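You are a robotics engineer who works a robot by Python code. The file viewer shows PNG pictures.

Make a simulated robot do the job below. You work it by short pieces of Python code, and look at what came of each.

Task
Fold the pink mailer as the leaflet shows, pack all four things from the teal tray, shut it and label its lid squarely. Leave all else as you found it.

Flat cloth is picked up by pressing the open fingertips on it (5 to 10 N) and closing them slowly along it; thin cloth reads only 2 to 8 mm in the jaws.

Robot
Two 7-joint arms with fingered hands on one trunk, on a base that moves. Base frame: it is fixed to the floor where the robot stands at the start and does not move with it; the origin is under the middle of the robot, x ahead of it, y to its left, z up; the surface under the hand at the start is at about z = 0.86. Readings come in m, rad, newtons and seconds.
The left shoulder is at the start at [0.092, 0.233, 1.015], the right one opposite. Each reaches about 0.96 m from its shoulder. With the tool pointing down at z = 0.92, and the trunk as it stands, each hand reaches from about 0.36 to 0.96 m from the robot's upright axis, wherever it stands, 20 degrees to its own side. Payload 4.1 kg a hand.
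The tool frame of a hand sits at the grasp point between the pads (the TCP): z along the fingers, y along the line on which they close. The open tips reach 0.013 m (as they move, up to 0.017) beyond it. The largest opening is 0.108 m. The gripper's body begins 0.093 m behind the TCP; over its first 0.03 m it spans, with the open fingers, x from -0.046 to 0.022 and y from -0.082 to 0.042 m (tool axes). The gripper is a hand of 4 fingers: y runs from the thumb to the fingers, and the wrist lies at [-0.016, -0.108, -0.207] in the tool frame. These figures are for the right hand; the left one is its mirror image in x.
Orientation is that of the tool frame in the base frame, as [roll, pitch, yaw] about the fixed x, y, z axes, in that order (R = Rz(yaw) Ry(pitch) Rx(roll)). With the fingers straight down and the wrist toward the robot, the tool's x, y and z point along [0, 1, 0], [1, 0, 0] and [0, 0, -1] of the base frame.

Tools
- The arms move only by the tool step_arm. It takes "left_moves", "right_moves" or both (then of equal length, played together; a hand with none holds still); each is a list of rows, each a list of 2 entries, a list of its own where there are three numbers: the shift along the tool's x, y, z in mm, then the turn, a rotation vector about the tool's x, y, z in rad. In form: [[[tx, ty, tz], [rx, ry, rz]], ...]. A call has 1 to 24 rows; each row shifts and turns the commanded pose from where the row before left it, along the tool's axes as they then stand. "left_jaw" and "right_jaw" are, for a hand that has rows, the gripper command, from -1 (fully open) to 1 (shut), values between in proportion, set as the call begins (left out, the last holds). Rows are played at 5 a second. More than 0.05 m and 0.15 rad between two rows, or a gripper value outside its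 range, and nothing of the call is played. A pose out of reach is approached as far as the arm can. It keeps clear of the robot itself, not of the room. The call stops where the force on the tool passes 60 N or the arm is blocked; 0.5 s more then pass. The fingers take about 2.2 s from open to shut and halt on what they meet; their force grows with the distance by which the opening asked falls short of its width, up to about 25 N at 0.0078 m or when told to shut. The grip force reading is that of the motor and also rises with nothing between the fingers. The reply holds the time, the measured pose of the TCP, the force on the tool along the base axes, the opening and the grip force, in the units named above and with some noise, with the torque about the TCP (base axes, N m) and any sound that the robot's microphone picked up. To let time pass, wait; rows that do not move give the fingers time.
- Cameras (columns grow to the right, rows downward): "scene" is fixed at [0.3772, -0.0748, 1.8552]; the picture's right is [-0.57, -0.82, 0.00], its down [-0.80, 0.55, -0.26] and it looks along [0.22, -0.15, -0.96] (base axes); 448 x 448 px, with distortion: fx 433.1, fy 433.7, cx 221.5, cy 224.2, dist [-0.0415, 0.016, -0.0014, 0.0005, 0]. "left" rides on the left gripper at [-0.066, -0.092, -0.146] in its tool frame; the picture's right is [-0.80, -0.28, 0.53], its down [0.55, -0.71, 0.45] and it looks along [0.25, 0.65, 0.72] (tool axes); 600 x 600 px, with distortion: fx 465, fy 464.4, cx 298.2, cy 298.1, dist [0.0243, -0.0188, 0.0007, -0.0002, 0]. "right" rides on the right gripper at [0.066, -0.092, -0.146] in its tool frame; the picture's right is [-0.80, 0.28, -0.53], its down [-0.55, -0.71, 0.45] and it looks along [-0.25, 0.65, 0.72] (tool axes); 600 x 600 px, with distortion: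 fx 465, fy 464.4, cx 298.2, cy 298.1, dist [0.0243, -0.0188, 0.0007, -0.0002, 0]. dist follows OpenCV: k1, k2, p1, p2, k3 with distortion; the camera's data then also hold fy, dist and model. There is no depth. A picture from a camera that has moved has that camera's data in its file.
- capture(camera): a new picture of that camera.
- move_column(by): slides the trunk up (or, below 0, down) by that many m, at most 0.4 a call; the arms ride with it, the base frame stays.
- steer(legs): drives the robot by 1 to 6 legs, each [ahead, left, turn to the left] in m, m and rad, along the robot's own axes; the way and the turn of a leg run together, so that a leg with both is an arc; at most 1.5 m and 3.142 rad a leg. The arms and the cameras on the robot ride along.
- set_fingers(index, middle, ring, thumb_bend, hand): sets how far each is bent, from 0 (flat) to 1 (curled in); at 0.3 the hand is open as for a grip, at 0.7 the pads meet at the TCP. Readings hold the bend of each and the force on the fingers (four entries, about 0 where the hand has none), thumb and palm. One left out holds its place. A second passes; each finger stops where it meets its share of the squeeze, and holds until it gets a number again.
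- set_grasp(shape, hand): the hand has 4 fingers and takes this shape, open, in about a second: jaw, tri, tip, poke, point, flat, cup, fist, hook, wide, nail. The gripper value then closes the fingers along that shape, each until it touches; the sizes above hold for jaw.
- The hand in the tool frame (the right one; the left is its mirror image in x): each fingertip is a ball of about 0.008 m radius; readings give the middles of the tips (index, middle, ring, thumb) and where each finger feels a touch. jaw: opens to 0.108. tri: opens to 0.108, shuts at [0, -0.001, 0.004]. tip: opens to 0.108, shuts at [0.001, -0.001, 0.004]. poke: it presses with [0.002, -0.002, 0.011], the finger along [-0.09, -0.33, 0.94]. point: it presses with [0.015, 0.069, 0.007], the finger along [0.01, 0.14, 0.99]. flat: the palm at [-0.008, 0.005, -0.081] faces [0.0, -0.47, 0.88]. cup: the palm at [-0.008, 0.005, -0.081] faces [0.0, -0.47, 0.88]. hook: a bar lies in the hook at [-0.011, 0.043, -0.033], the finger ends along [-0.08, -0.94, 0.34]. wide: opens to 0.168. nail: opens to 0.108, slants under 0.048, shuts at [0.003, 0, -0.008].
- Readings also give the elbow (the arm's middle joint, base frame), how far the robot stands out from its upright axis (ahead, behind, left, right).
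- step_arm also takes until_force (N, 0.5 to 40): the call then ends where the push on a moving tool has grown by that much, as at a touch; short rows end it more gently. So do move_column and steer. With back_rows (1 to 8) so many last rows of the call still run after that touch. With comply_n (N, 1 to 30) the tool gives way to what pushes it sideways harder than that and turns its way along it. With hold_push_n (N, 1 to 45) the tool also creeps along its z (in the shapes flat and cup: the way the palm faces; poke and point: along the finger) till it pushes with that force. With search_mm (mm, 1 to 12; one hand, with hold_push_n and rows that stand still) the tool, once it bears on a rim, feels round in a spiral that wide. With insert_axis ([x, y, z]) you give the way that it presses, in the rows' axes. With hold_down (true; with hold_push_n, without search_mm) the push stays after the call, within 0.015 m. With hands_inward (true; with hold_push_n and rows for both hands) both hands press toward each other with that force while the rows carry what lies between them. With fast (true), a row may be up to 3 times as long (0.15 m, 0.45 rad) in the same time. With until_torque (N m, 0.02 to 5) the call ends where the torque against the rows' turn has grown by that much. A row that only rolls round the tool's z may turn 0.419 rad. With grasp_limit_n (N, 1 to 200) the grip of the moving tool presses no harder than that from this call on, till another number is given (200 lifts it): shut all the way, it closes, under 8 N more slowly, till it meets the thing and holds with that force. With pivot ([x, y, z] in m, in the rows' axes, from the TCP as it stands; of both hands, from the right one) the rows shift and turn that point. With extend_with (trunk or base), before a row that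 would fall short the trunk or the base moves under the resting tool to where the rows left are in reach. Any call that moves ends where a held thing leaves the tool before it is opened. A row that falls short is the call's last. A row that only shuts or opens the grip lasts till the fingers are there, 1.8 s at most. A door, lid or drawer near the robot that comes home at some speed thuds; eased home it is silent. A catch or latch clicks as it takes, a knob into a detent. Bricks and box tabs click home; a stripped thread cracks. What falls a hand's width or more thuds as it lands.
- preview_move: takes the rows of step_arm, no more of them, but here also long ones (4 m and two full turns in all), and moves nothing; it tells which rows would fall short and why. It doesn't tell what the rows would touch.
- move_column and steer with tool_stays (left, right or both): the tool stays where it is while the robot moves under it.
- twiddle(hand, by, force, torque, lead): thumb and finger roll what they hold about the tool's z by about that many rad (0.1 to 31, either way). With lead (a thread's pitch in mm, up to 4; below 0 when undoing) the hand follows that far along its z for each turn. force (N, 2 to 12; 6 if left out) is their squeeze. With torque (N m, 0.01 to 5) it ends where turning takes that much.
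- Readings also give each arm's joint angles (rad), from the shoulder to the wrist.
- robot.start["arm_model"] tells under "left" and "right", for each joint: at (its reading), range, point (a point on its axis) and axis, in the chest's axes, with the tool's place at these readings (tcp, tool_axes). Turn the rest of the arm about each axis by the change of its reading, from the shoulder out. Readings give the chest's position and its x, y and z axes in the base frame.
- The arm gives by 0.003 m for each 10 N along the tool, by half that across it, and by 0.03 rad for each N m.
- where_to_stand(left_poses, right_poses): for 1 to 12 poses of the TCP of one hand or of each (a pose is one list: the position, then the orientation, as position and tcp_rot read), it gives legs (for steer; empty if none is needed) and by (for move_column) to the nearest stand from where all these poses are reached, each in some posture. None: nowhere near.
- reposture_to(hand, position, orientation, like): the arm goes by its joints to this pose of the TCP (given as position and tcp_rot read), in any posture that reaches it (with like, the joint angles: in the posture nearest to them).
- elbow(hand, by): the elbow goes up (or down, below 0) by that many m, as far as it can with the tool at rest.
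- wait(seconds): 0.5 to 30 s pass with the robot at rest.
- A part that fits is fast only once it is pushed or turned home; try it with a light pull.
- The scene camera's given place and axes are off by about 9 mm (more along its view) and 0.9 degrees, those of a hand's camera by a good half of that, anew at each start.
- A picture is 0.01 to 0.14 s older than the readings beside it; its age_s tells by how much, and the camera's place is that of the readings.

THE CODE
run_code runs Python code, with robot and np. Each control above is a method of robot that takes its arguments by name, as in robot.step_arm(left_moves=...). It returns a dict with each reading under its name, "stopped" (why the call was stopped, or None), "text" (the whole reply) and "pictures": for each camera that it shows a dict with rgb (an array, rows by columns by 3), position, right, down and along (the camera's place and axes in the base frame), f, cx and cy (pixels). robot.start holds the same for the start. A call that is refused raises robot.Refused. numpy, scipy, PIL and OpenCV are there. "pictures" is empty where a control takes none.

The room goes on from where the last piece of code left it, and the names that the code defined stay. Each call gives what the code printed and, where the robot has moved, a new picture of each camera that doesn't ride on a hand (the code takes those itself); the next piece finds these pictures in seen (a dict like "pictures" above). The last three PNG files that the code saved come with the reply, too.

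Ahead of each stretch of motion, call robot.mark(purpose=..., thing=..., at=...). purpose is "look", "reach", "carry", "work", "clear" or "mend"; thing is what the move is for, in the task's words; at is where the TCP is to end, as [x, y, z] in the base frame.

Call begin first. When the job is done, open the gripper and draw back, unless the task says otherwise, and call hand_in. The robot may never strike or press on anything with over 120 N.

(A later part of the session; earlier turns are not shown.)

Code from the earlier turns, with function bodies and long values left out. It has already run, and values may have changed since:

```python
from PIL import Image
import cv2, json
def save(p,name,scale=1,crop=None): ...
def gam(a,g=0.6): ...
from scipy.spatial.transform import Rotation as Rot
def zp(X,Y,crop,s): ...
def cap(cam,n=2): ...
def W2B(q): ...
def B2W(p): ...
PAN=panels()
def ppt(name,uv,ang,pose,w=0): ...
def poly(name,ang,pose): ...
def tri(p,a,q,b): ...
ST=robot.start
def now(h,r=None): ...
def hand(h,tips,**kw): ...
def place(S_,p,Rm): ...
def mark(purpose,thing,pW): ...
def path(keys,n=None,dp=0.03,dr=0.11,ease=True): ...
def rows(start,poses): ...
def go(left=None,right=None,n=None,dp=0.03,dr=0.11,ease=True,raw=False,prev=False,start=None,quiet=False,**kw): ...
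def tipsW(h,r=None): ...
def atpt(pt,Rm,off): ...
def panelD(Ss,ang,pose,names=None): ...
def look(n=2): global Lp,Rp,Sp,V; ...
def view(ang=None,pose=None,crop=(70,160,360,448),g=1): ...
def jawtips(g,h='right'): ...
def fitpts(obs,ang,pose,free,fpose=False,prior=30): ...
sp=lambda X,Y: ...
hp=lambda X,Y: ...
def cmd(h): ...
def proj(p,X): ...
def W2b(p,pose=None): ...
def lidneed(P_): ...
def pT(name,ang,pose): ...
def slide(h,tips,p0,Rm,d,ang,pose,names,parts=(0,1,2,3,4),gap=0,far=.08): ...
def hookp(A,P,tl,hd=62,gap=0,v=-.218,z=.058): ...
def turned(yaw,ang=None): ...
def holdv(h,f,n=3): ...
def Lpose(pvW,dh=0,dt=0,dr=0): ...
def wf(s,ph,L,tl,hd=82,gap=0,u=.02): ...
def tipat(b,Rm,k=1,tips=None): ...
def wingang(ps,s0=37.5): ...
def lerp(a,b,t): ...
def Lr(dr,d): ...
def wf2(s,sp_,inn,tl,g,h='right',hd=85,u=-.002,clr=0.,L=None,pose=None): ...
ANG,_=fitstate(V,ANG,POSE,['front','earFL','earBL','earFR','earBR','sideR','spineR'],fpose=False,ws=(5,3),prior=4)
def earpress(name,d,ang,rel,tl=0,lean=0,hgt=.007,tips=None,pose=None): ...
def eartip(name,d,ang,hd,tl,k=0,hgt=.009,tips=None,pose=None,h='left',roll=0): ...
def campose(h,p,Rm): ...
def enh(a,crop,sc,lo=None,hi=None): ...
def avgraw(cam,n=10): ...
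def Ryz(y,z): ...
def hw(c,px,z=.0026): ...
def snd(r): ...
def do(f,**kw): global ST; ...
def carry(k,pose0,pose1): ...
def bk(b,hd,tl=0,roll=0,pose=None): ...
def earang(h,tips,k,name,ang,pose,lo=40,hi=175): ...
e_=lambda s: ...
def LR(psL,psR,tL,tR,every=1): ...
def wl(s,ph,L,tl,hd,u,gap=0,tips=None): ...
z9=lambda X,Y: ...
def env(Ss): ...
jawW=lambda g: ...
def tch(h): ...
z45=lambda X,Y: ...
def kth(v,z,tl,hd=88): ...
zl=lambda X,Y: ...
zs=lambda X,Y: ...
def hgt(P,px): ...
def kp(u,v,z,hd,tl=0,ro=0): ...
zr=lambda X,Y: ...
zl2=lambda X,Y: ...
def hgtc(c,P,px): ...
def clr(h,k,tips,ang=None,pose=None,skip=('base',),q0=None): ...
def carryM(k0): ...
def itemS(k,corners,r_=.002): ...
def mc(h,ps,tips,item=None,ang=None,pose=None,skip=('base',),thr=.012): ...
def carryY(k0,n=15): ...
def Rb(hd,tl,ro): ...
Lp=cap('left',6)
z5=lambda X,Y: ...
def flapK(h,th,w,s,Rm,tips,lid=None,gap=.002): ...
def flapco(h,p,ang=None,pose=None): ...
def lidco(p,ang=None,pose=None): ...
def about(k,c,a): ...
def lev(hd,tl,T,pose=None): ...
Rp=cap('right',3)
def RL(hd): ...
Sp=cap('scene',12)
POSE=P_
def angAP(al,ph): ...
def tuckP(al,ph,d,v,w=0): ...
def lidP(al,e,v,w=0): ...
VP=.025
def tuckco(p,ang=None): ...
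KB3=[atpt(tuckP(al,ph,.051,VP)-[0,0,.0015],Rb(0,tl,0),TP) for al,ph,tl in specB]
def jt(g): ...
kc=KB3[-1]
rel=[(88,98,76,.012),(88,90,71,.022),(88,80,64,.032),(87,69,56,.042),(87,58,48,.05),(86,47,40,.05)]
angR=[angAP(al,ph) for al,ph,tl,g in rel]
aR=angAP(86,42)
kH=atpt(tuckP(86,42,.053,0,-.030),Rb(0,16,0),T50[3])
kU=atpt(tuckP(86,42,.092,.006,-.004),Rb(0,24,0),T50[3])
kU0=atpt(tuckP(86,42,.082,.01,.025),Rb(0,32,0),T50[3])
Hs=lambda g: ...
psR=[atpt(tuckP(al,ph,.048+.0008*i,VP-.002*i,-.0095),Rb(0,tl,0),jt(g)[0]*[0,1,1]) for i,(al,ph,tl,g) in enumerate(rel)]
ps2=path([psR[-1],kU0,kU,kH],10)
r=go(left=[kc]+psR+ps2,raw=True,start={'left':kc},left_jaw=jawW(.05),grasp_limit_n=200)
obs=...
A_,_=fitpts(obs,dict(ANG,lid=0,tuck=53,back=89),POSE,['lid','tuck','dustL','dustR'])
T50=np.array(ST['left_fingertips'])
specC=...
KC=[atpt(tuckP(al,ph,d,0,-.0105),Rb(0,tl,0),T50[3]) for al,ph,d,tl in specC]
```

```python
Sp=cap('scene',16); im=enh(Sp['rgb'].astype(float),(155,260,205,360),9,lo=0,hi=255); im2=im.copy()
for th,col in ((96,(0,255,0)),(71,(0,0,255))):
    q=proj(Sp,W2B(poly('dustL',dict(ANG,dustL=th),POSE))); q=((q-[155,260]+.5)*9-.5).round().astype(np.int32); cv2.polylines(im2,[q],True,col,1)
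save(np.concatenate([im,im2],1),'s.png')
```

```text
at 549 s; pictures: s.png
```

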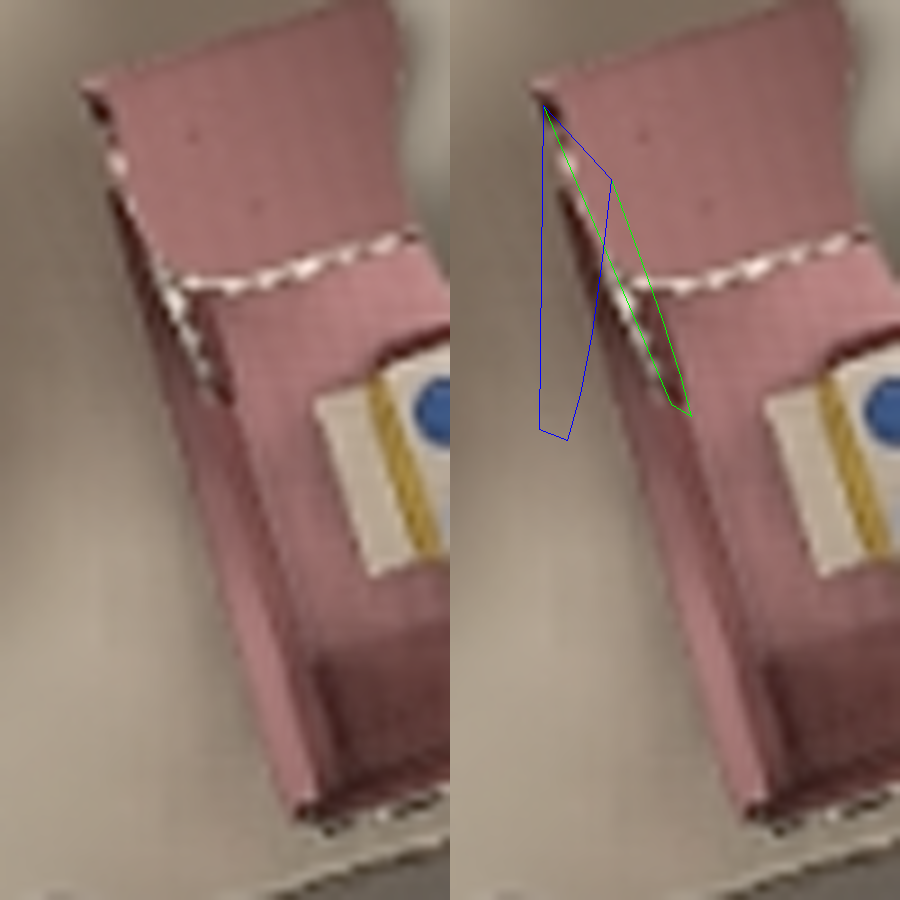

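```python
ANG['dustL']=94
k0=now('left'); ps=[lerp(k0,KC[0],.45),lerp(k0,KC[0],.85),KC[0]]
for a,b in zip(KC[:5],KC[1:6]): ps+=[lerp(a,b,.5),b]
mark('work','lid',KC[-1][0])
r=go(left=ps,raw=True); print(r['left_fingertips'],r.get('left_touch'),r['right_force'],r['right_finger forces'],'elbow',B2W(ST['left_elbow']).round(3))
ANG.update(angAP(54,81)); look(4); view(g=.8)
k0=now('left'); print(tuckco(tipsW('left')[3]),tuckco(k0[0]+k0[1]@ST['left_touch'][3]) if ST.get('left_touch') and ST['left_touch'][3] else None)
```

```text
t 552.3 stopped: None
left W [-115.8  -96.9  196.7] y [0.947 0.006 0.321] z [ 0.321  0.001 -0.947] F [-1.1  0.3  1.7] gap 0.0508 ff [0.0, 0.0, 0.0, 0.0, 2.0, 0.1] q [ 1.06  0.36 -1.28  2.23  0.14 -2.02  1.61]
  > left joints allow a turn about the tool's z of: [5.236, 0.0]
  > stops so far: 1, the hardest at 65 N
[[-0.0084, 0.033, 0.0044], [0.0102, 0.0329, 0.0037], [0.0263, 0.0329, -0.0002], [0.0028, -0.0343, 0.0024]] [None, None, None, [0.0, -0.0385, 0.0128]] [-1.2, -0.1, 26.9] [0.0, 27.1, 0.0, 0.1, 0.1, 0.0] elbow [-0.227  0.233  0.245]
[ 44.9  -2.5 -14.5] [50.6 -5.4 -4.8]
at 552 s; pictures: scene, l.png, r.png, s.png
```

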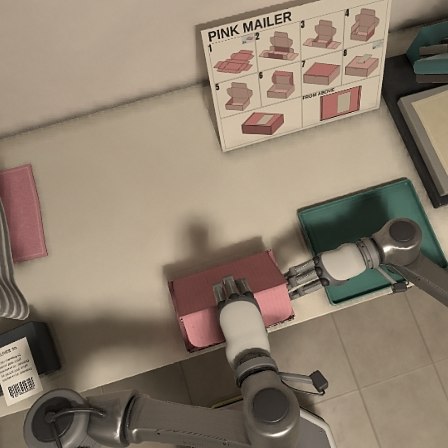

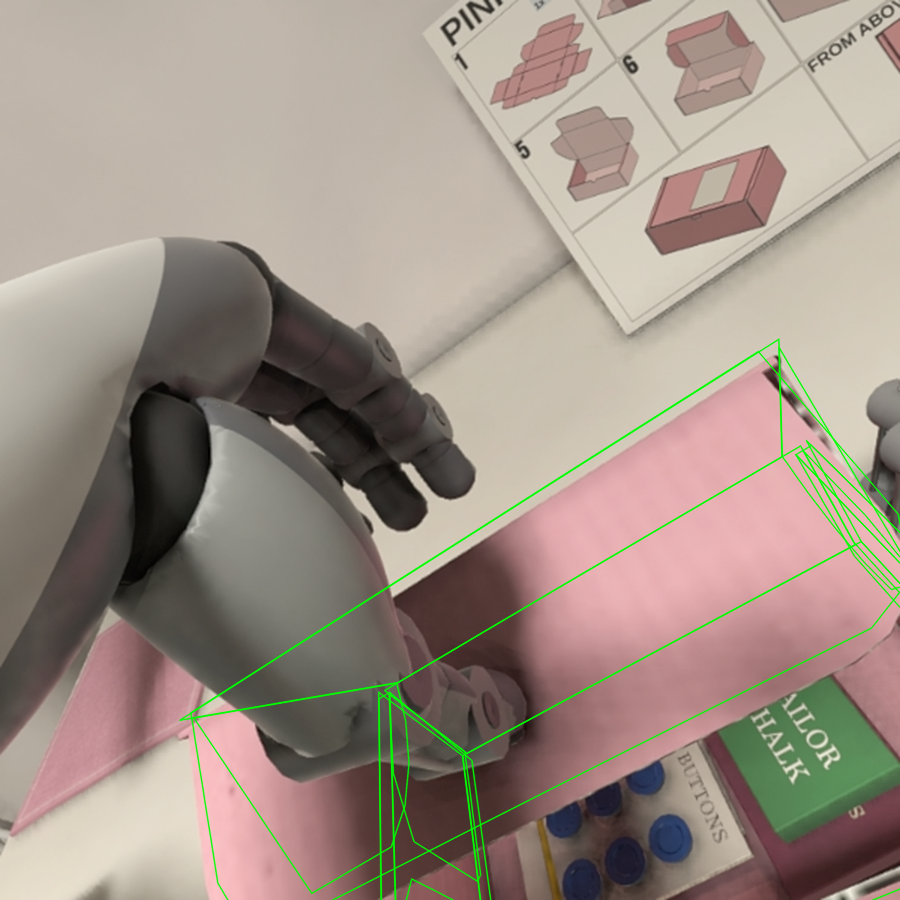

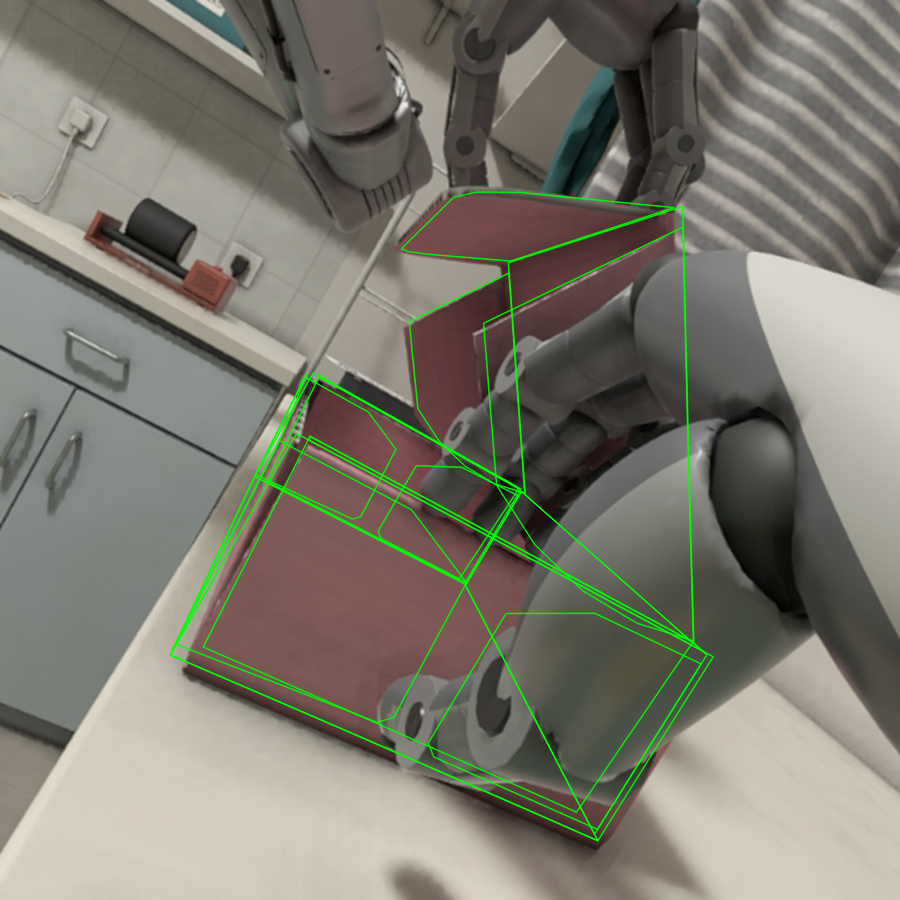

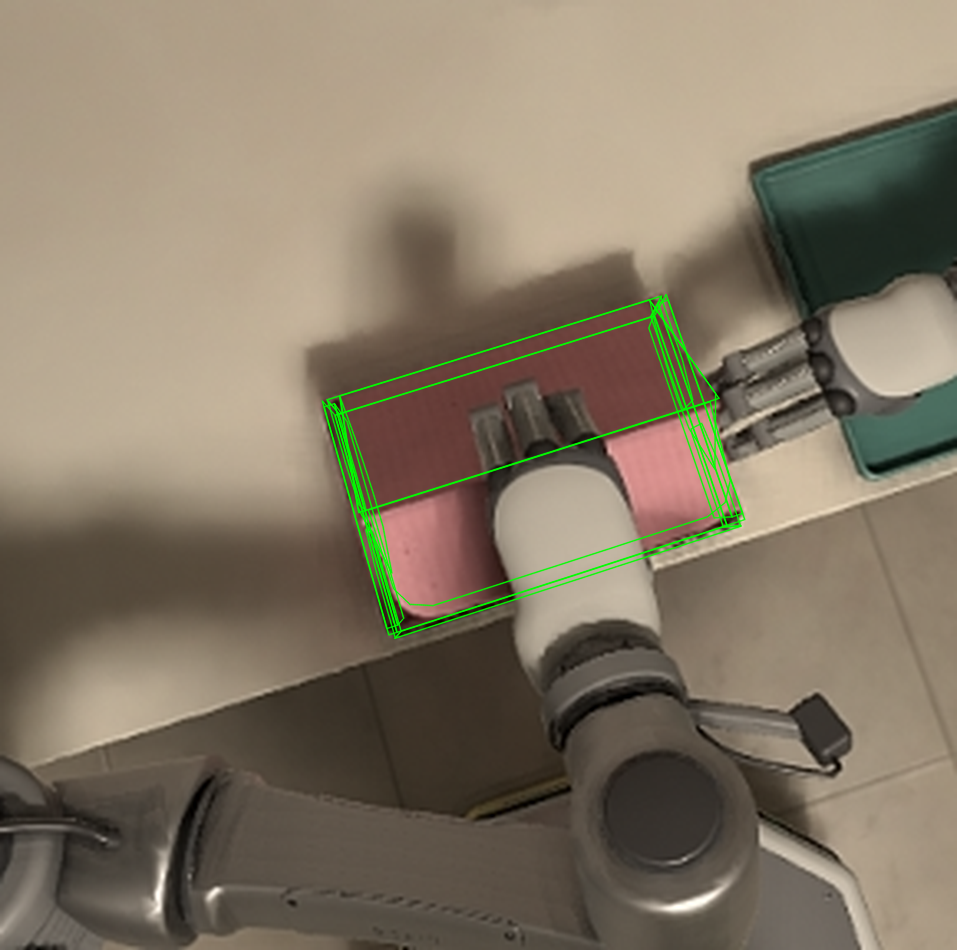

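```python
import inspect
look(3); view(g=1)
print(now('left')[0], tipsW('left').round(4), tch('left'))
print(ST['left_force'], ST['right_force'])
print(T50)
for k in KC: print(k[0].round(4))
```

```text
[-0.1158 -0.0969  0.1967] [[-0.0831 -0.105   0.2031]
 [-0.0835 -0.0864  0.2037]
 [-0.0849 -0.0704  0.2074]
 [-0.1475 -0.0943  0.1834]] [None, None, None, array([-56.,  -5., 172.])]
[-1.0, 0.6, 1.7] [-1.2, -0.1, 26.9]
[[-0.0084  0.033   0.0044]
 [ 0.0102  0.0329  0.0037]
 [ 0.0263  0.0329 -0.0002]
 [ 0.0021 -0.0329  0.0034]]
[-0.0276 -0.0935  0.2685]
[-0.0472 -0.0935  0.2605]
[-0.0691 -0.0936  0.2474]
[-0.0877 -0.0937  0.2313]
[-0.103  -0.0937  0.2137]
[-0.1158 -0.0937  0.1938]
[-0.1248 -0.0938  0.175 ]
[-0.1294 -0.0938  0.1584]
[-0.1318 -0.0938  0.1445]
[-0.1328 -0.0938  0.1341]
[-0.1343 -0.0938  0.1247]
[-0.1381 -0.0938  0.1159]
at 552 s; pictures: l.png, r.png, s.png
```

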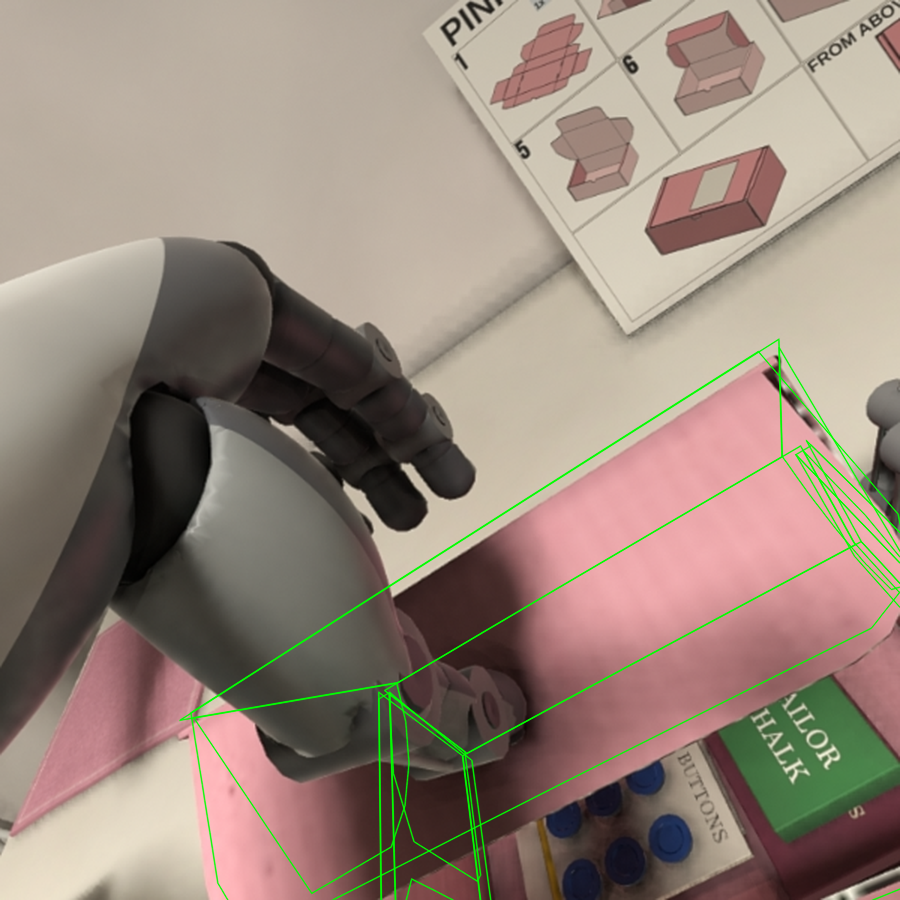

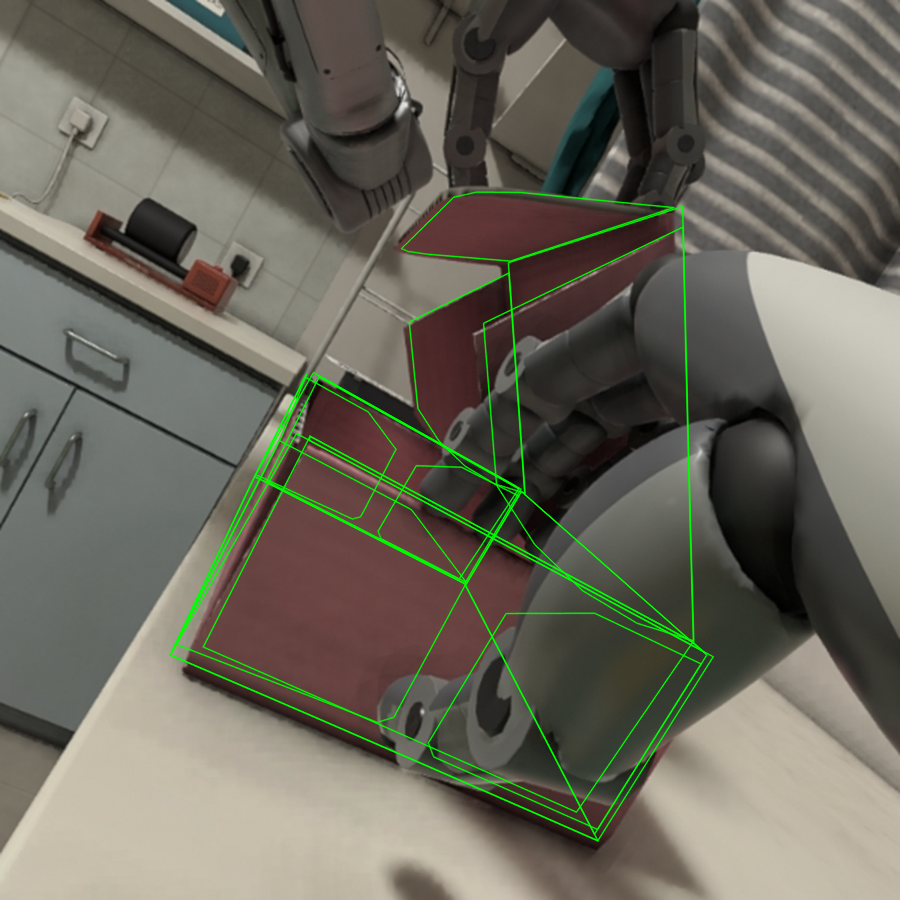

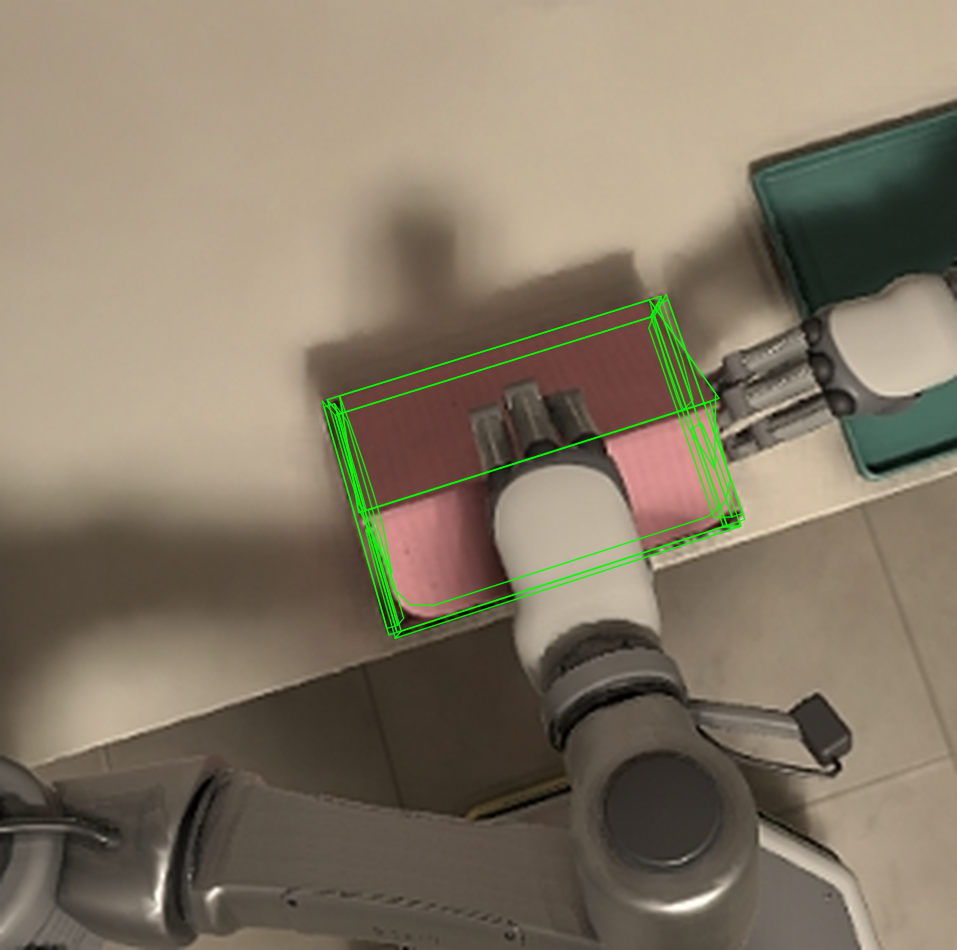

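```python
print(ST['text'])
print(tuckco(tipsW('left')[3]))
ps=[KC[6],KC[7],KC[8]]
go(left=ps,raw=True,start={'left':KC[5]},prev=True)
p,Rm=now('left'); print(np.degrees(rvec(KC[5][1].T@Rm)) if 'rvec' in globals() else '')
```

```text
time: 552.3
left_position: [0.4172, -0.141, 1.0567]
left_tcp_rot: [2.815, 0.001, 1.28]
left_force: [-1.0, 0.6, 1.7]
left_ft_torque: [-0.04, 0.09, -0.01]
left_finger_gap: 0.0508
left_grasp_force: 0.0
left_shape: wide
left_bend: [0.52, 0.51, 0.52, 0.51]
left_finger forces: [0.0, 0.0, 0.0, 0.0, 2.0, 0.1]
left_fingertips: [[-0.0084, 0.033, 0.0044], [0.0102, 0.0329, 0.0037], [0.0263, 0.0329, -0.0002], [0.0028, -0.0343, 0.0024]]
left_touch: [-, -, -, [0.0, -0.0385, 0.0128]]
left_joint angles: [1.061, 0.363, -1.279, 2.229, 0.143, -2.021, 1.613]
left_elbow: [0.4077, 0.2065, 1.1048]
right_position: [0.3779, -0.2706, 0.9242]
right_tcp_rot: [2.357, -0.083, 2.876]
right_force: [-1.2, -0.1, 26.9]
right_still pressing with: 27
right_ft_torque: [0.71, -0.66, 0.08]
right_finger_gap: 0.0463
right_grasp_force: 0.1
right_shape: jaw
right_bend: [0.53, 0.52, 0.53, 0.53]
right_finger forces: [0.0, 27.1, 0.0, 0.1, 0.1, 0.0]
right_fingertips: [[0.0099, 0.0298, 0.0037], [-0.01, 0.0319, 0.0035], [-0.0278, 0.0317, -0.0002], [-0.0025, -0.031, 0.003]]
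right_touch: [-, [-0.0147, 0.0317, 0.0124], -, -]
right_joint angles: [0.522, 0.948, -0.925, 1.367, -0.431, 1.134, 1.272]
right_elbow: [0.0128, -0.5117, 1.0769]
left joints allow a turn about the tool's z of: [5.236, 0.0]
trunk travel left (down, up): [-0.773, 0.167]
robot x, y, heading: [-0.0845, 0.0609, -0.291]
stands out: [0.61, 0.289, 0.351, 0.597]
chest position: [-0.0804, 0.0568, 1.267]
chest axes: [[0.9577, -0.2878, -0.0008], [0.2878, 0.9577, 0.0008], [0.0006, -0.001, 1.0]]
stops so far: 1, the hardest at 65 N
[ 44.9  -2.5 -14.5]
3 rows every row is in reach
left fingertips at the last pose, as now bent (base frame): [[0.43, -0.153, 1.015], [0.435, -0.135, 1.015], [0.439, -0.118, 1.019], [0.374, -0.124, 0.989]]

at 552 s; pictures: scene
```

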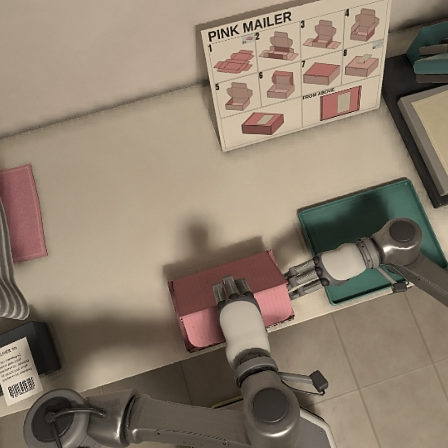

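```python
tp=np.array(ST['left_fingertips'])
print('plan',(KC[8][0]+tp@KC[8][1].T).round(4))
print('prev',B2W(np.array([[0.43, -0.153, 1.015], [0.435, -0.135, 1.015], [0.439, -0.118, 1.019], [0.374, -0.124, 0.989]])).round(4))
print(robot.start['arm_model']['left'])
p,Rm=now('left'); print(np.degrees(Rot.from_matrix(Rm@KC[5][1].T).as_rotvec()))
for i in range(5,12):
    al,ph,d,tl=specC[i]; print(i,specC[i],'thumb',(KC[i][0]+KC[i][1]@T50[3]).round(4),'tip',tuckP(al,ph,.068,0).round(4))
print(PAN['tuck'] if isinstance(PAN,dict) else PAN)
```

```text
plan [[-0.0998 -0.1021  0.154 ]
 [-0.1002 -0.0835  0.1546]
 [-0.1019 -0.0674  0.1581]
 [-0.1621 -0.0911  0.1284]]
prev [[-0.1001 -0.1046  0.155 ]
 [-0.1005 -0.0859  0.155 ]
 [-0.1017 -0.0685  0.159 ]
 [-0.1621 -0.0933  0.129 ]]
{'at': [1.60535, 1.054, -0.86184, 2.27399, 1.41913, -1.80066, 1.51285], 'range': [[-1.15192, 2.96706], [-0.40143, 2.56563], [-2.56563, 2.56563], [0.03491, 2.51327], [-2.86234, 2.86234], [-2.00713, 2.00713], [-3.00197, 3.00197]], 'point': [[0.0662, 0.1665, 0.0004], [0.0879, 0.2335, 0.0219], [0.1715, 0.3077, 0.0482], [0.3821, 0.4582, 0.1245], [0.3999, 0.3563, 0.1626], [0.4307, 0.1419, 0.2507], [0.4641, 0.1419, 0.207]], 'axis': [[0.0011, -0.9556, -0.2947], [-0.0382, -0.2945, 0.9549], [-0.7277, -0.6467, -0.2286], [0.4748, -0.2345, -0.8483], [0.093, 0.9718, -0.2165], [-0.7934, -0.059, -0.6058], [-0.6069, 0.0007, 0.7948]], 'slides': [False, False, False, False, False, False, False], 'tcp': [0.5403, 0.1255, 0.0445], 'tool_axes': [[-0.0005, 1.0, -0.0013], [1.0, 0.0005, 0.0064], [0.0064, -0.0013, -1.0]]}
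[-0.0587  0.2873  0.1936]
5 (54, 81, 0.045, 19) thumb [-0.1458 -0.0917  0.1798] tip [-0.1616 -0.0918  0.16  ]
6 (47, 87, 0.043, 21) thumb [-0.1543 -0.0918  0.1601] tip [-0.1667 -0.0918  0.136 ]
7 (41, 93, 0.041, 22) thumb [-0.1586 -0.0918  0.143 ] tip [-0.167  -0.0918  0.1152]
8 (36, 99, 0.04, 24) thumb [-0.1605 -0.0918  0.1281] tip [-0.1638 -0.0918  0.0983]
9 (32, 103, 0.039, 25) thumb [-0.1612 -0.0918  0.1171] tip [-0.1607 -0.0918  0.0863]
10 (28, 105, 0.038, 26) thumb [-0.1624 -0.0918  0.1072] tip [-0.1589 -0.0918  0.0756]
11 (24, 103, 0.038, 28) thumb [-0.1656 -0.0918  0.0975] tip [-0.161  -0.0918  0.066 ]
('lid', (0.2925, 0), (0, -1, 0), [(0.2925, -0.1), (0.342, -0.1), (0.354, -0.094), (0.359, -0.082), (0.359, 0.082), (0.354, 0.094), (0.342, 0.1), (0.2925, 0.1)])
at 552 s; pictures: none, as the robot has not moved
```

```python
TH=np.array([0.0028,-0.0343,0.0024])
def kc(al,ph,d,tl,w=-.0105): return atpt(tuckP(al,ph,d,0,w),Rb(0,tl,0),TH)
KD=[kc(50,84,.044,20,-.0125),kc(46,88,.043,21,-.012),kc(42,92,.041,22,-.0115),kc(38,97,.040,23.5,-.011),kc(35,100,.040,24.5,-.0105),kc(33,102,.039,25,-.0105)]
for k in KD: print(k[0].round(4))
go(left=KD,raw=True,start={'left':KC[5]},prev=True)
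mark('work','pink mailer lid',KD[-1][0])
r=go(left=KD,raw=True,start={'left':KC[5]},until_force=14)
print(tch('left'), ST['left_fingertips'], ST['left_elbow'], ST['right_force'])
ANG=angAP(33,102)
print(tuckco(tipsW('left')[3]))
look(3); view()
```

```text
[-0.121  -0.0945  0.1844]
[-0.1252 -0.0945  0.1726]
[-0.1277 -0.0945  0.1617]
[-0.1294 -0.0945  0.1502]
[-0.1306 -0.0945  0.1415]
[-0.1309 -0.0945  0.1367]
6 rows every row is in reach
left fingertips at the last pose, as now bent (base frame): [[0.43, -0.154, 1.008], [0.436, -0.136, 1.008], [0.439, -0.119, 1.011], [0.375, -0.125, 0.981]]
t 555.2 stopped: None
left W [-133.6  -96.8  137.5] y [0.911 0.005 0.413] z [ 0.413 -0.006 -0.911] F [-3.5  2.3  2.6] gap 0.0511 ff [0.1, 0.0, 0.0, 0.1, 4.3, 0.0] q [ 1.    0.37 -1.49  2.19 -0.08 -1.97  1.71]
  > left joints allow a turn about the tool's z of: [2.443, 0.0]
  > stops so far: 1, the hardest at 65 N
[None, None, None, array([-66.,  -3., 118.])] [[-0.0084, 0.033, 0.0044], [0.0102, 0.0329, 0.0037], [0.0263, 0.0329, -0.0002], [0.0028, -0.0343, 0.0024]] [0.3973, 0.2189, 1.0789] [0.0, -0.7, 26.1]
[ 39.   -2.4 -13.6]
at 555 s; pictures: scene, l.png, r.png, s.png
```

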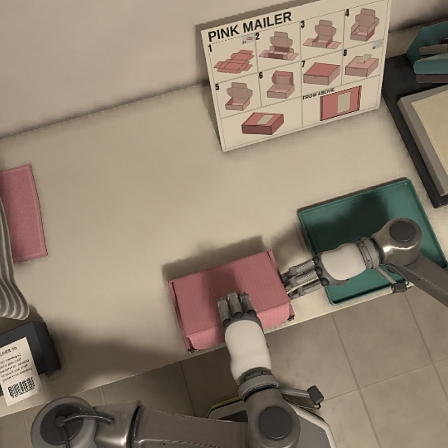

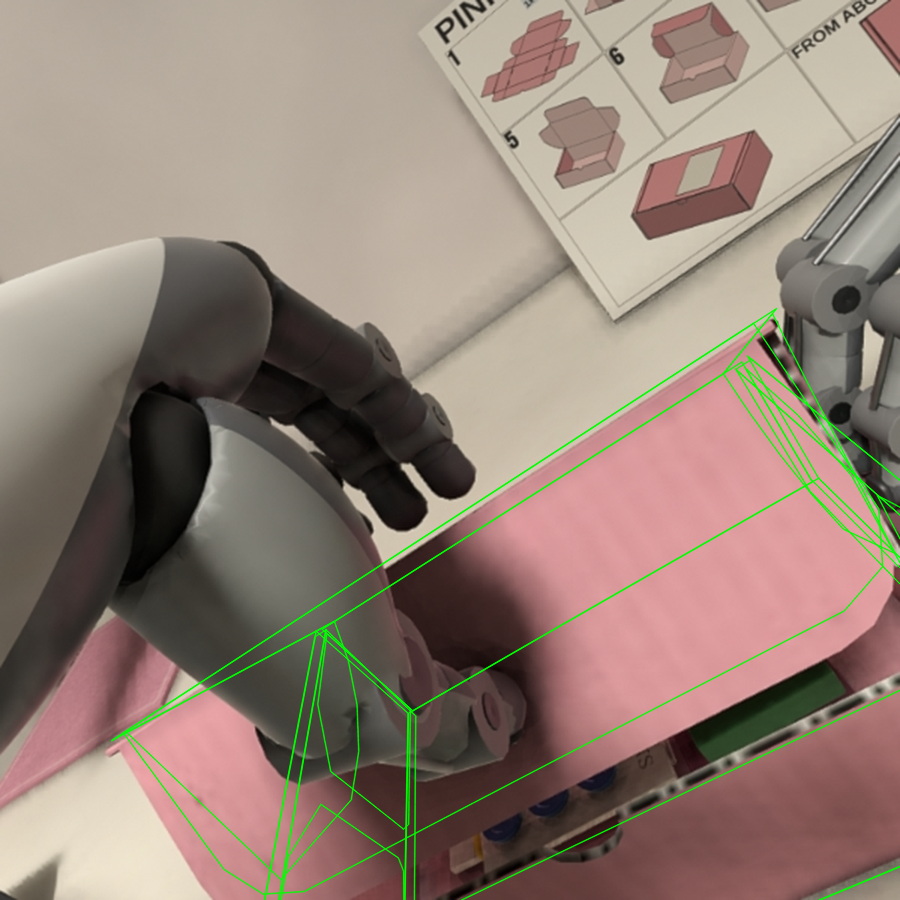

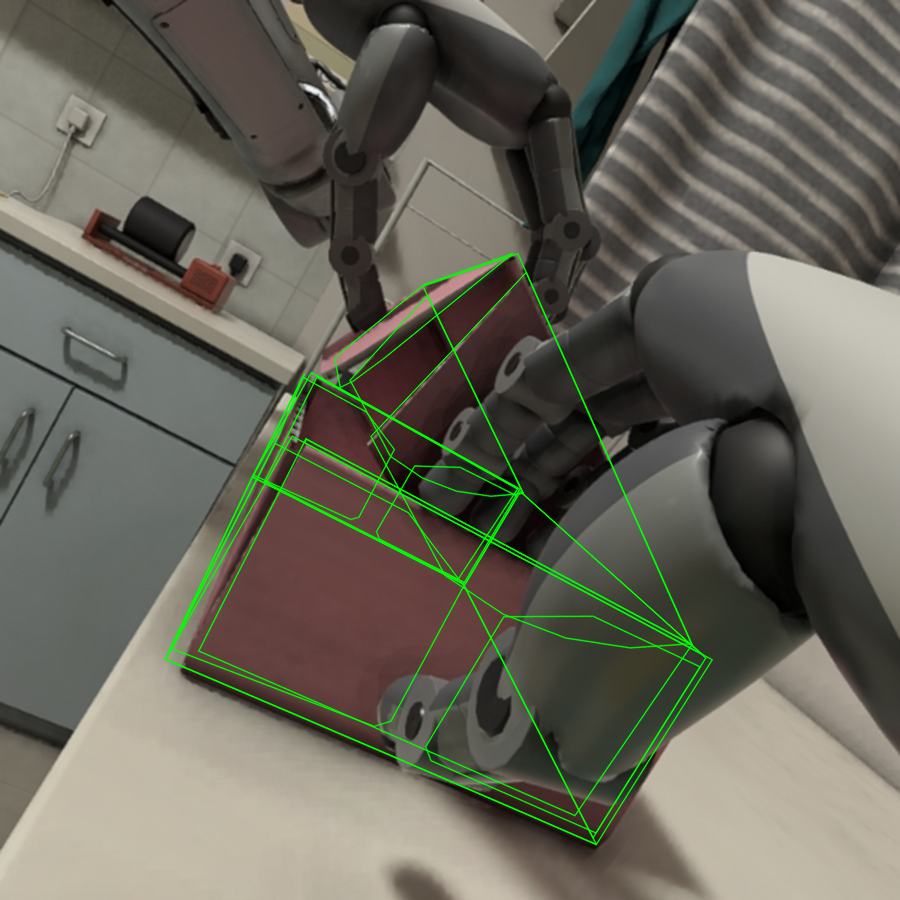

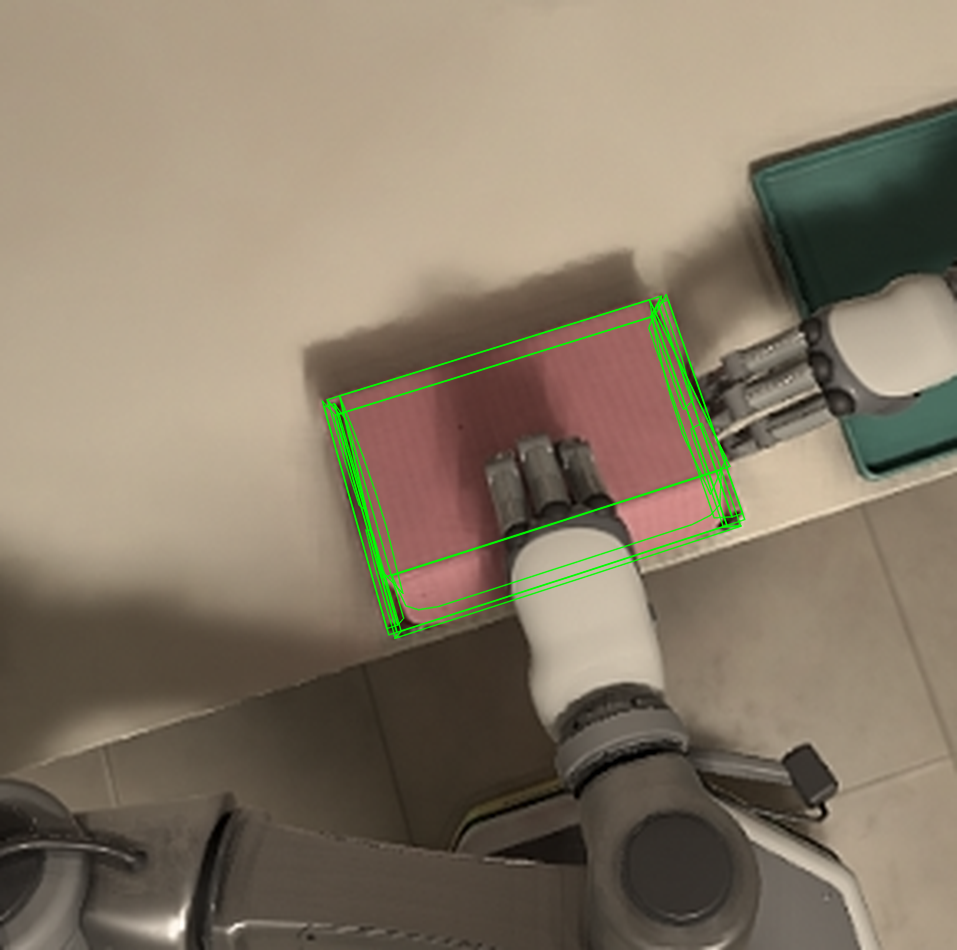

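```python
def zoom(p,crop,s,g=1):
    return np.array(Image.fromarray(gam(p['rgb'],g)).crop(crop).resize((int((crop[2]-crop[0])*s),int((crop[3]-crop[1])*s)),Image.LANCZOS))
save(zoom(Rp,(170,150,370,350),5,.6),'r.png')
save(zoom(Lp,(330,190,600,600),2.6,.9),'l.png')
save(zoom(Sp,(160,280,310,380),7,.8),'s.png')
```

```text
at 555 s; pictures: r.png, l.png, s.png
```

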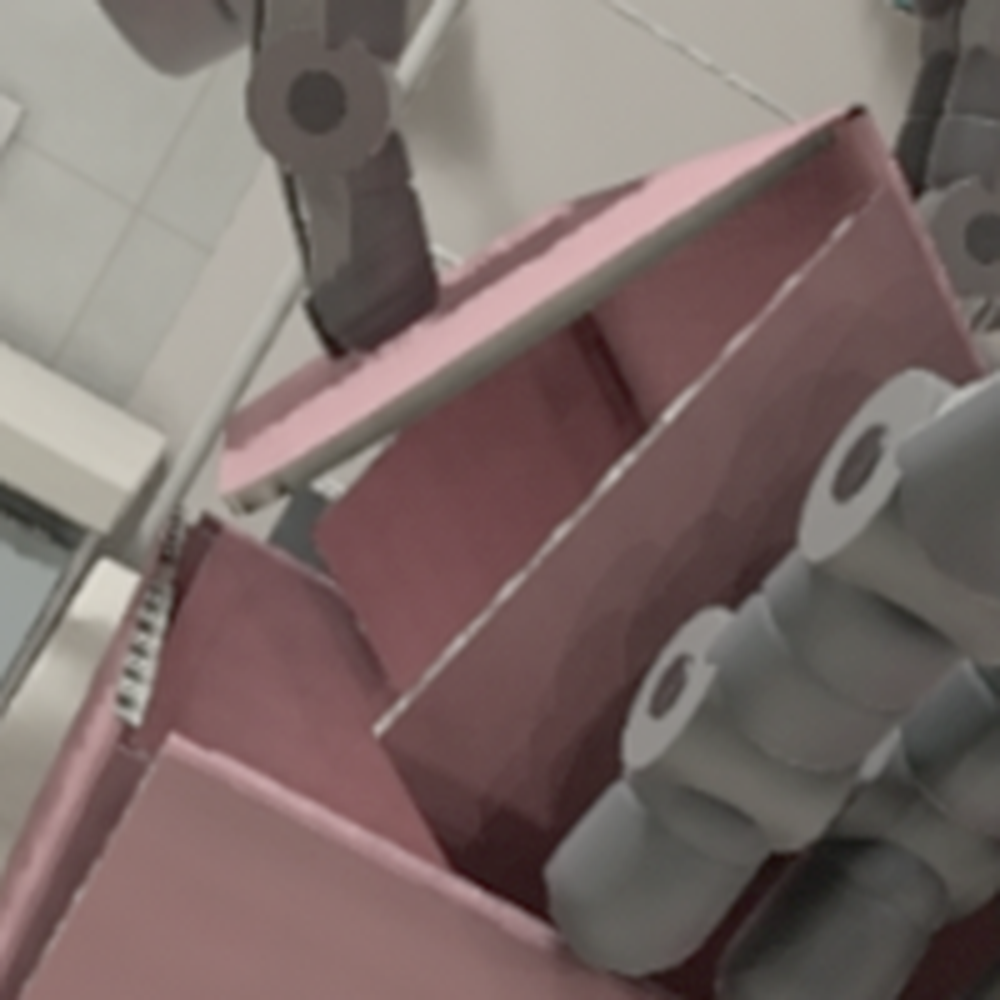

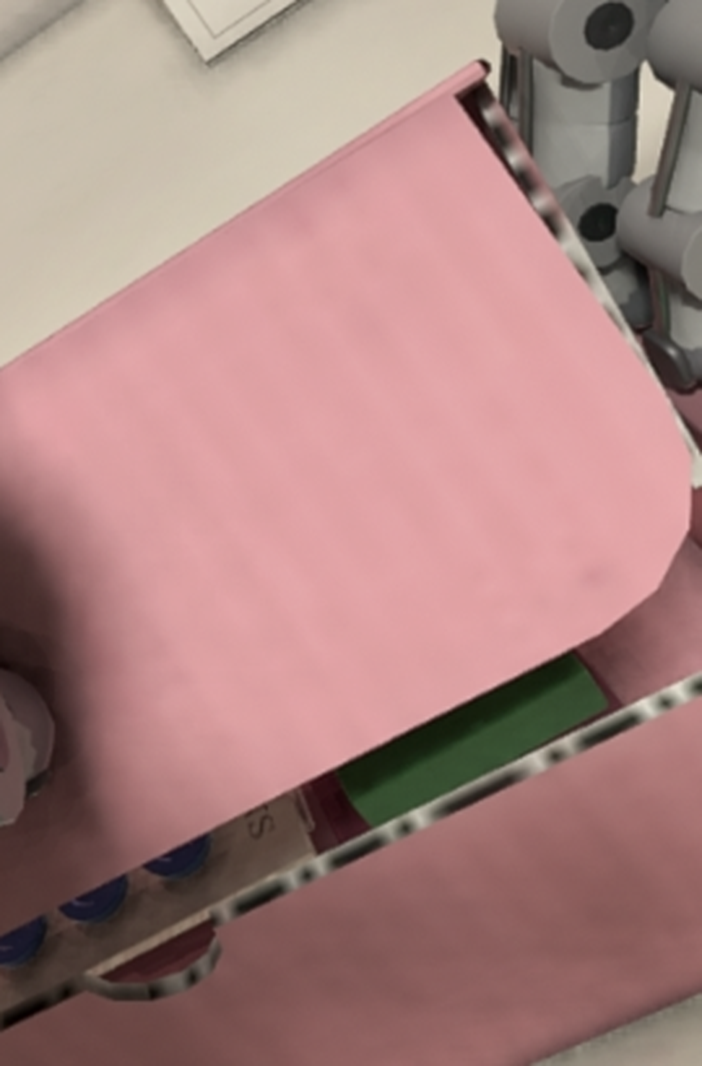

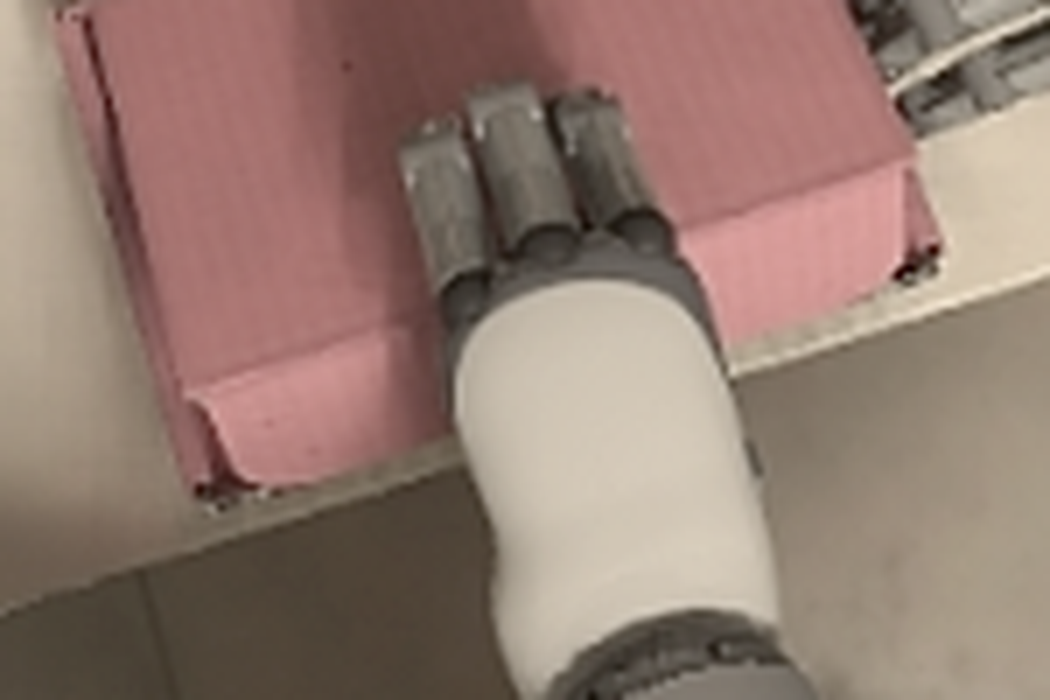

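```python
lp=lambda X,Y: zp(X,Y,(330,190),2.6); rp=lambda X,Y: zp(X,Y,(170,150),5); s7=lambda X,Y: zp(X,Y,(160,280),7)
print(PAN['front'],PAN['lid'],PAN['dustR'])
obs=[(Lp,'tuck',(.359,-.082),lp(600,634)),(Lp,'tuck',(.354,-.094),lp(660,588)),(Lp,'tuck',(.342,-.1),lp(691,522)),(Lp,'lid',(.2925,-.1055),lp(487,63)),
(Rp,'lid',(.2925,-.1055),rp(860,110)),(Rp,'tuck',(.359,-.082),rp(228,503)),(Rp,'tuck',(.359,.082),rp(232,425)),
(Sp,'lid',(.2925,-.1055),s7(917,157)),(Sp,'lid',(.2925,.1055),s7(187,392)),(Sp,'tuck',(.359,.082),s7(283,484)),(Sp,'tuck',(.359,-.082),s7(865,298))]
a,ps_=fitpts(obs,ANG,POSE,['lid','tuck'],False)
print('alpha',90-a['lid'],'tip',ppt('tuck',(.359,0),a,POSE,0),'thumb',tuckco(tipsW('left')[3],a))
a2,ps2=fitpts(obs,ANG,POSE,['lid','tuck','back'],False)
print('tip',ppt('tuck',(.359,0),a2,POSE,0))
print(poly('front',ANG,POSE).round(4))
# front wall top edge seen by the left camera
for px in (lp(700,683),lp(215,915),lp(10,1020)): print('front top',hw(Lp,px,.0725).round(4))
for px in (s7(205,505),s7(935,270)): print('front top scene',hw(Sp,px,.0725).round(4))
print('right cam', tri if False else '')
```

```text
('base', (-0.076, 0), (0, 1, 0), [(-0.076, -0.114), (-0.1465, -0.114), (-0.1465, 0.114), (-0.076, 0.114)]) ('back', (0.148, 0), (0, -1, 0), [(0.148, -0.1055), (0.292, -0.1055), (0.292, 0.1055), (0.148, 0.1055)]) ('lid', (0, -0.1055), (-1, 0, 0), [(0.149, -0.1055), (0.158, -0.125), (0.172, -0.143), (0.19, -0.158), (0.2114, -0.169), (0.2629, -0.169), (0.286, -0.1055)])
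res [  4.9  -3.6   6.   -8.1   0.7 -13.3   2.1  -0.3  -1.2  -0.3  -1.1  -0.1  -0.5  -0.1   0.5  -0.   -0.7   0.2   5.   -2.3  -3.9   0. ] pose [-92.  -91.6] 0.17 {'lid': np.float64(58.3), 'tuck': np.float64(95.0)}
alpha 31.73935361582255 tip [-0.1688 -0.0918  0.0906] thumb [37.  -2.4 -9.3]
res [  5.   -3.5   6.1  -8.    0.7 -13.2   2.   -0.2  -1.    0.2  -1.1  -0.1  -0.6  -0.1   0.3  -0.4  -0.8  -0.2   5.   -2.3  -3.9   0.1] pose [-92.  -91.6] 0.17 {'lid': np.float64(59.1), 'tuck': np.float64(94.3), 'back': np.float64(89.4)}
tip [-0.1689 -0.0918  0.0905]
[[-0.1677 -0.2058  0.002 ]
 [-0.1708 -0.2058  0.0724]
 [-0.1715  0.0222  0.0724]
 [-0.1684  0.0222  0.002 ]]
front top [-0.1685 -0.1752  0.0725]
front top [-0.1685 -0.1015  0.0725]
front top [-0.1694 -0.0647  0.0725]
front top scene [-0.1691  0.0222  0.0725]
front top scene [-0.1688 -0.2044  0.0725]
right cam
at 555 s; pictures: none, as the robot has not moved
```

```python
ANG=angAP(31.7,95)
print('now fingers',[lidco(t) for t in tipsW('left')[:3]])
tp=np.array(ST['left_fingertips'])
off=now('left')[0]-KD[-1][0]; print('off',off)
for spec in [(31,102,.037,25.5,-.006),(29,103,.037,26,-.006),(27,103,.037,27,-.006),(25,102,.037,28,-.006),(22,100,.037,29,-.0065),(19,97,.037,30,-.007)]:
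    k=kc(*spec); a=angAP(spec[0],spec[1]); T=k[0]+off*1.15+tp@k[1].T
    print(spec,k[0].round(4),'fing',[lidco(t,a) for t in T[:3]],'thumb',tuckco(T[3],a),'thumb rel',W2b(T[3]).round(4),'tip',W2b(tuckP(spec[0],spec[1],.0665,0)).round(4))
```

```text
now fingers [array([111.4, -13.4, -17.2]), array([111.9,   5.2, -17.4]), array([115.1,  21.3, -19.5])]
off [-0.0027 -0.0023  0.0008]
(31, 102, 0.037, 25.5, -0.006) [-0.1277 -0.0945  0.1323] fing [array([107. , -13.8, -16.7]), array([107.6,   4.8, -17. ]), array([110.9,  20.9, -19.2])] thumb [37.2 -2.6 -9.2] thumb rel [-0.0687 -0.0026  0.1163] tip [-0.0695  0.      0.0855]
(29, 103, 0.037, 26, -0.006) [-0.1286 -0.0945  0.1273] fing [array([104.9, -13.8, -15.9]), array([105.6,   4.8, -16.2]), array([108.8,  20.9, -18.4])] thumb [37.  -2.6 -9.2] thumb rel [-0.0695 -0.0026  0.111 ] tip [-0.0687  0.      0.0801]
(27, 103, 0.037, 27, -0.006) [-0.1301 -0.0945  0.1229] fing [array([104. , -13.8, -15.3]), array([104.7,   4.8, -15.6]), array([107.8,  20.9, -17.9])] thumb [36.9 -2.6 -9.2] thumb rel [-0.0706 -0.0026  0.106 ] tip [-0.0688 -0.      0.0751]
(25, 102, 0.037, 28, -0.006) [-0.132  -0.0945  0.1186] fing [array([103.8, -13.8, -14.6]), array([104.4,   4.8, -14.9]), array([107.5,  20.9, -17.3])] thumb [36.8 -2.6 -9.2] thumb rel [-0.0722 -0.0026  0.1013] tip [-0.0699  0.      0.0703]
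(22, 100, 0.037, 29, -0.0065) [-0.1352 -0.0945  0.112 ] fing [array([103.8, -13.8, -13.1]), array([104.4,   4.8, -13.5]), array([107.4,  20.9, -16. ])] thumb [36.8 -2.6 -9.7] thumb rel [-0.0751 -0.0026  0.0942] tip [-0.0718 -0.      0.0631]
(19, 97, 0.037, 30, -0.007) [-0.1387 -0.0945  0.1055] fing [array([104.5, -13.8, -11.7]), array([105.1,   4.8, -12.1]), array([108. ,  20.9, -14.7])] thumb [ 36.8  -2.6 -10.2] thumb rel [-0.0783 -0.0026  0.0872] tip [-0.0745 -0.      0.056 ]
at 555 s; pictures: none, as the robot has not moved
```

```python
KE=[kc(32,101,.037,25.2,-.0075),kc(30.5,103,.037,25.7,-.006),kc(28.5,103,.037,26.3,-.006),kc(26,102.5,.037,27.5,-.006),kc(23.5,101,.037,28.5,-.006)]
mark('work','pink mailer lid',KE[-1][0])
r=go(left=KE,raw=True,start={'left':KD[-1]},until_force=12)
print(tch('left'), ST['left_fingertips'], ST['right_force'])
ANG=angAP(23.5,101)
print(tuckco(tipsW('left')[3]),[lidco(t) for t in tipsW('left')[:3]])
look(3); view()
```

```text
t 556.7 stopped: None
left W [-136.3  -95.9  117.4] y [0.882 0.002 0.471] z [ 0.471 -0.001 -0.882] F [-3.2 -1.2  2.1] gap 0.0492 ff [0.0, 0.0, 0.0, 0.0, 3.9, 0.0] q [ 0.98  0.37 -1.57  2.15 -0.19 -1.95  1.76]
  > left joints allow a turn about the tool's z of: [3.142, -0.698]
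  > stops so far: 1, the hardest at 65 N
[None, None, None, array([-64.,  -2.,  99.])] [[-0.0084, 0.033, 0.0044], [0.0102, 0.0329, 0.0037], [0.0263, 0.0329, -0.0002], [0.0034, -0.0325, 0.0026]] [0.4, 0.8, 28.0]
[34.4 -0.8 -7.9] [array([103.7, -12.6, -15. ]), array([104.2,   6. , -15.3]), array([107.3,  22.1, -17.7])]
at 557 s; pictures: scene, l.png, r.png, s.png
```

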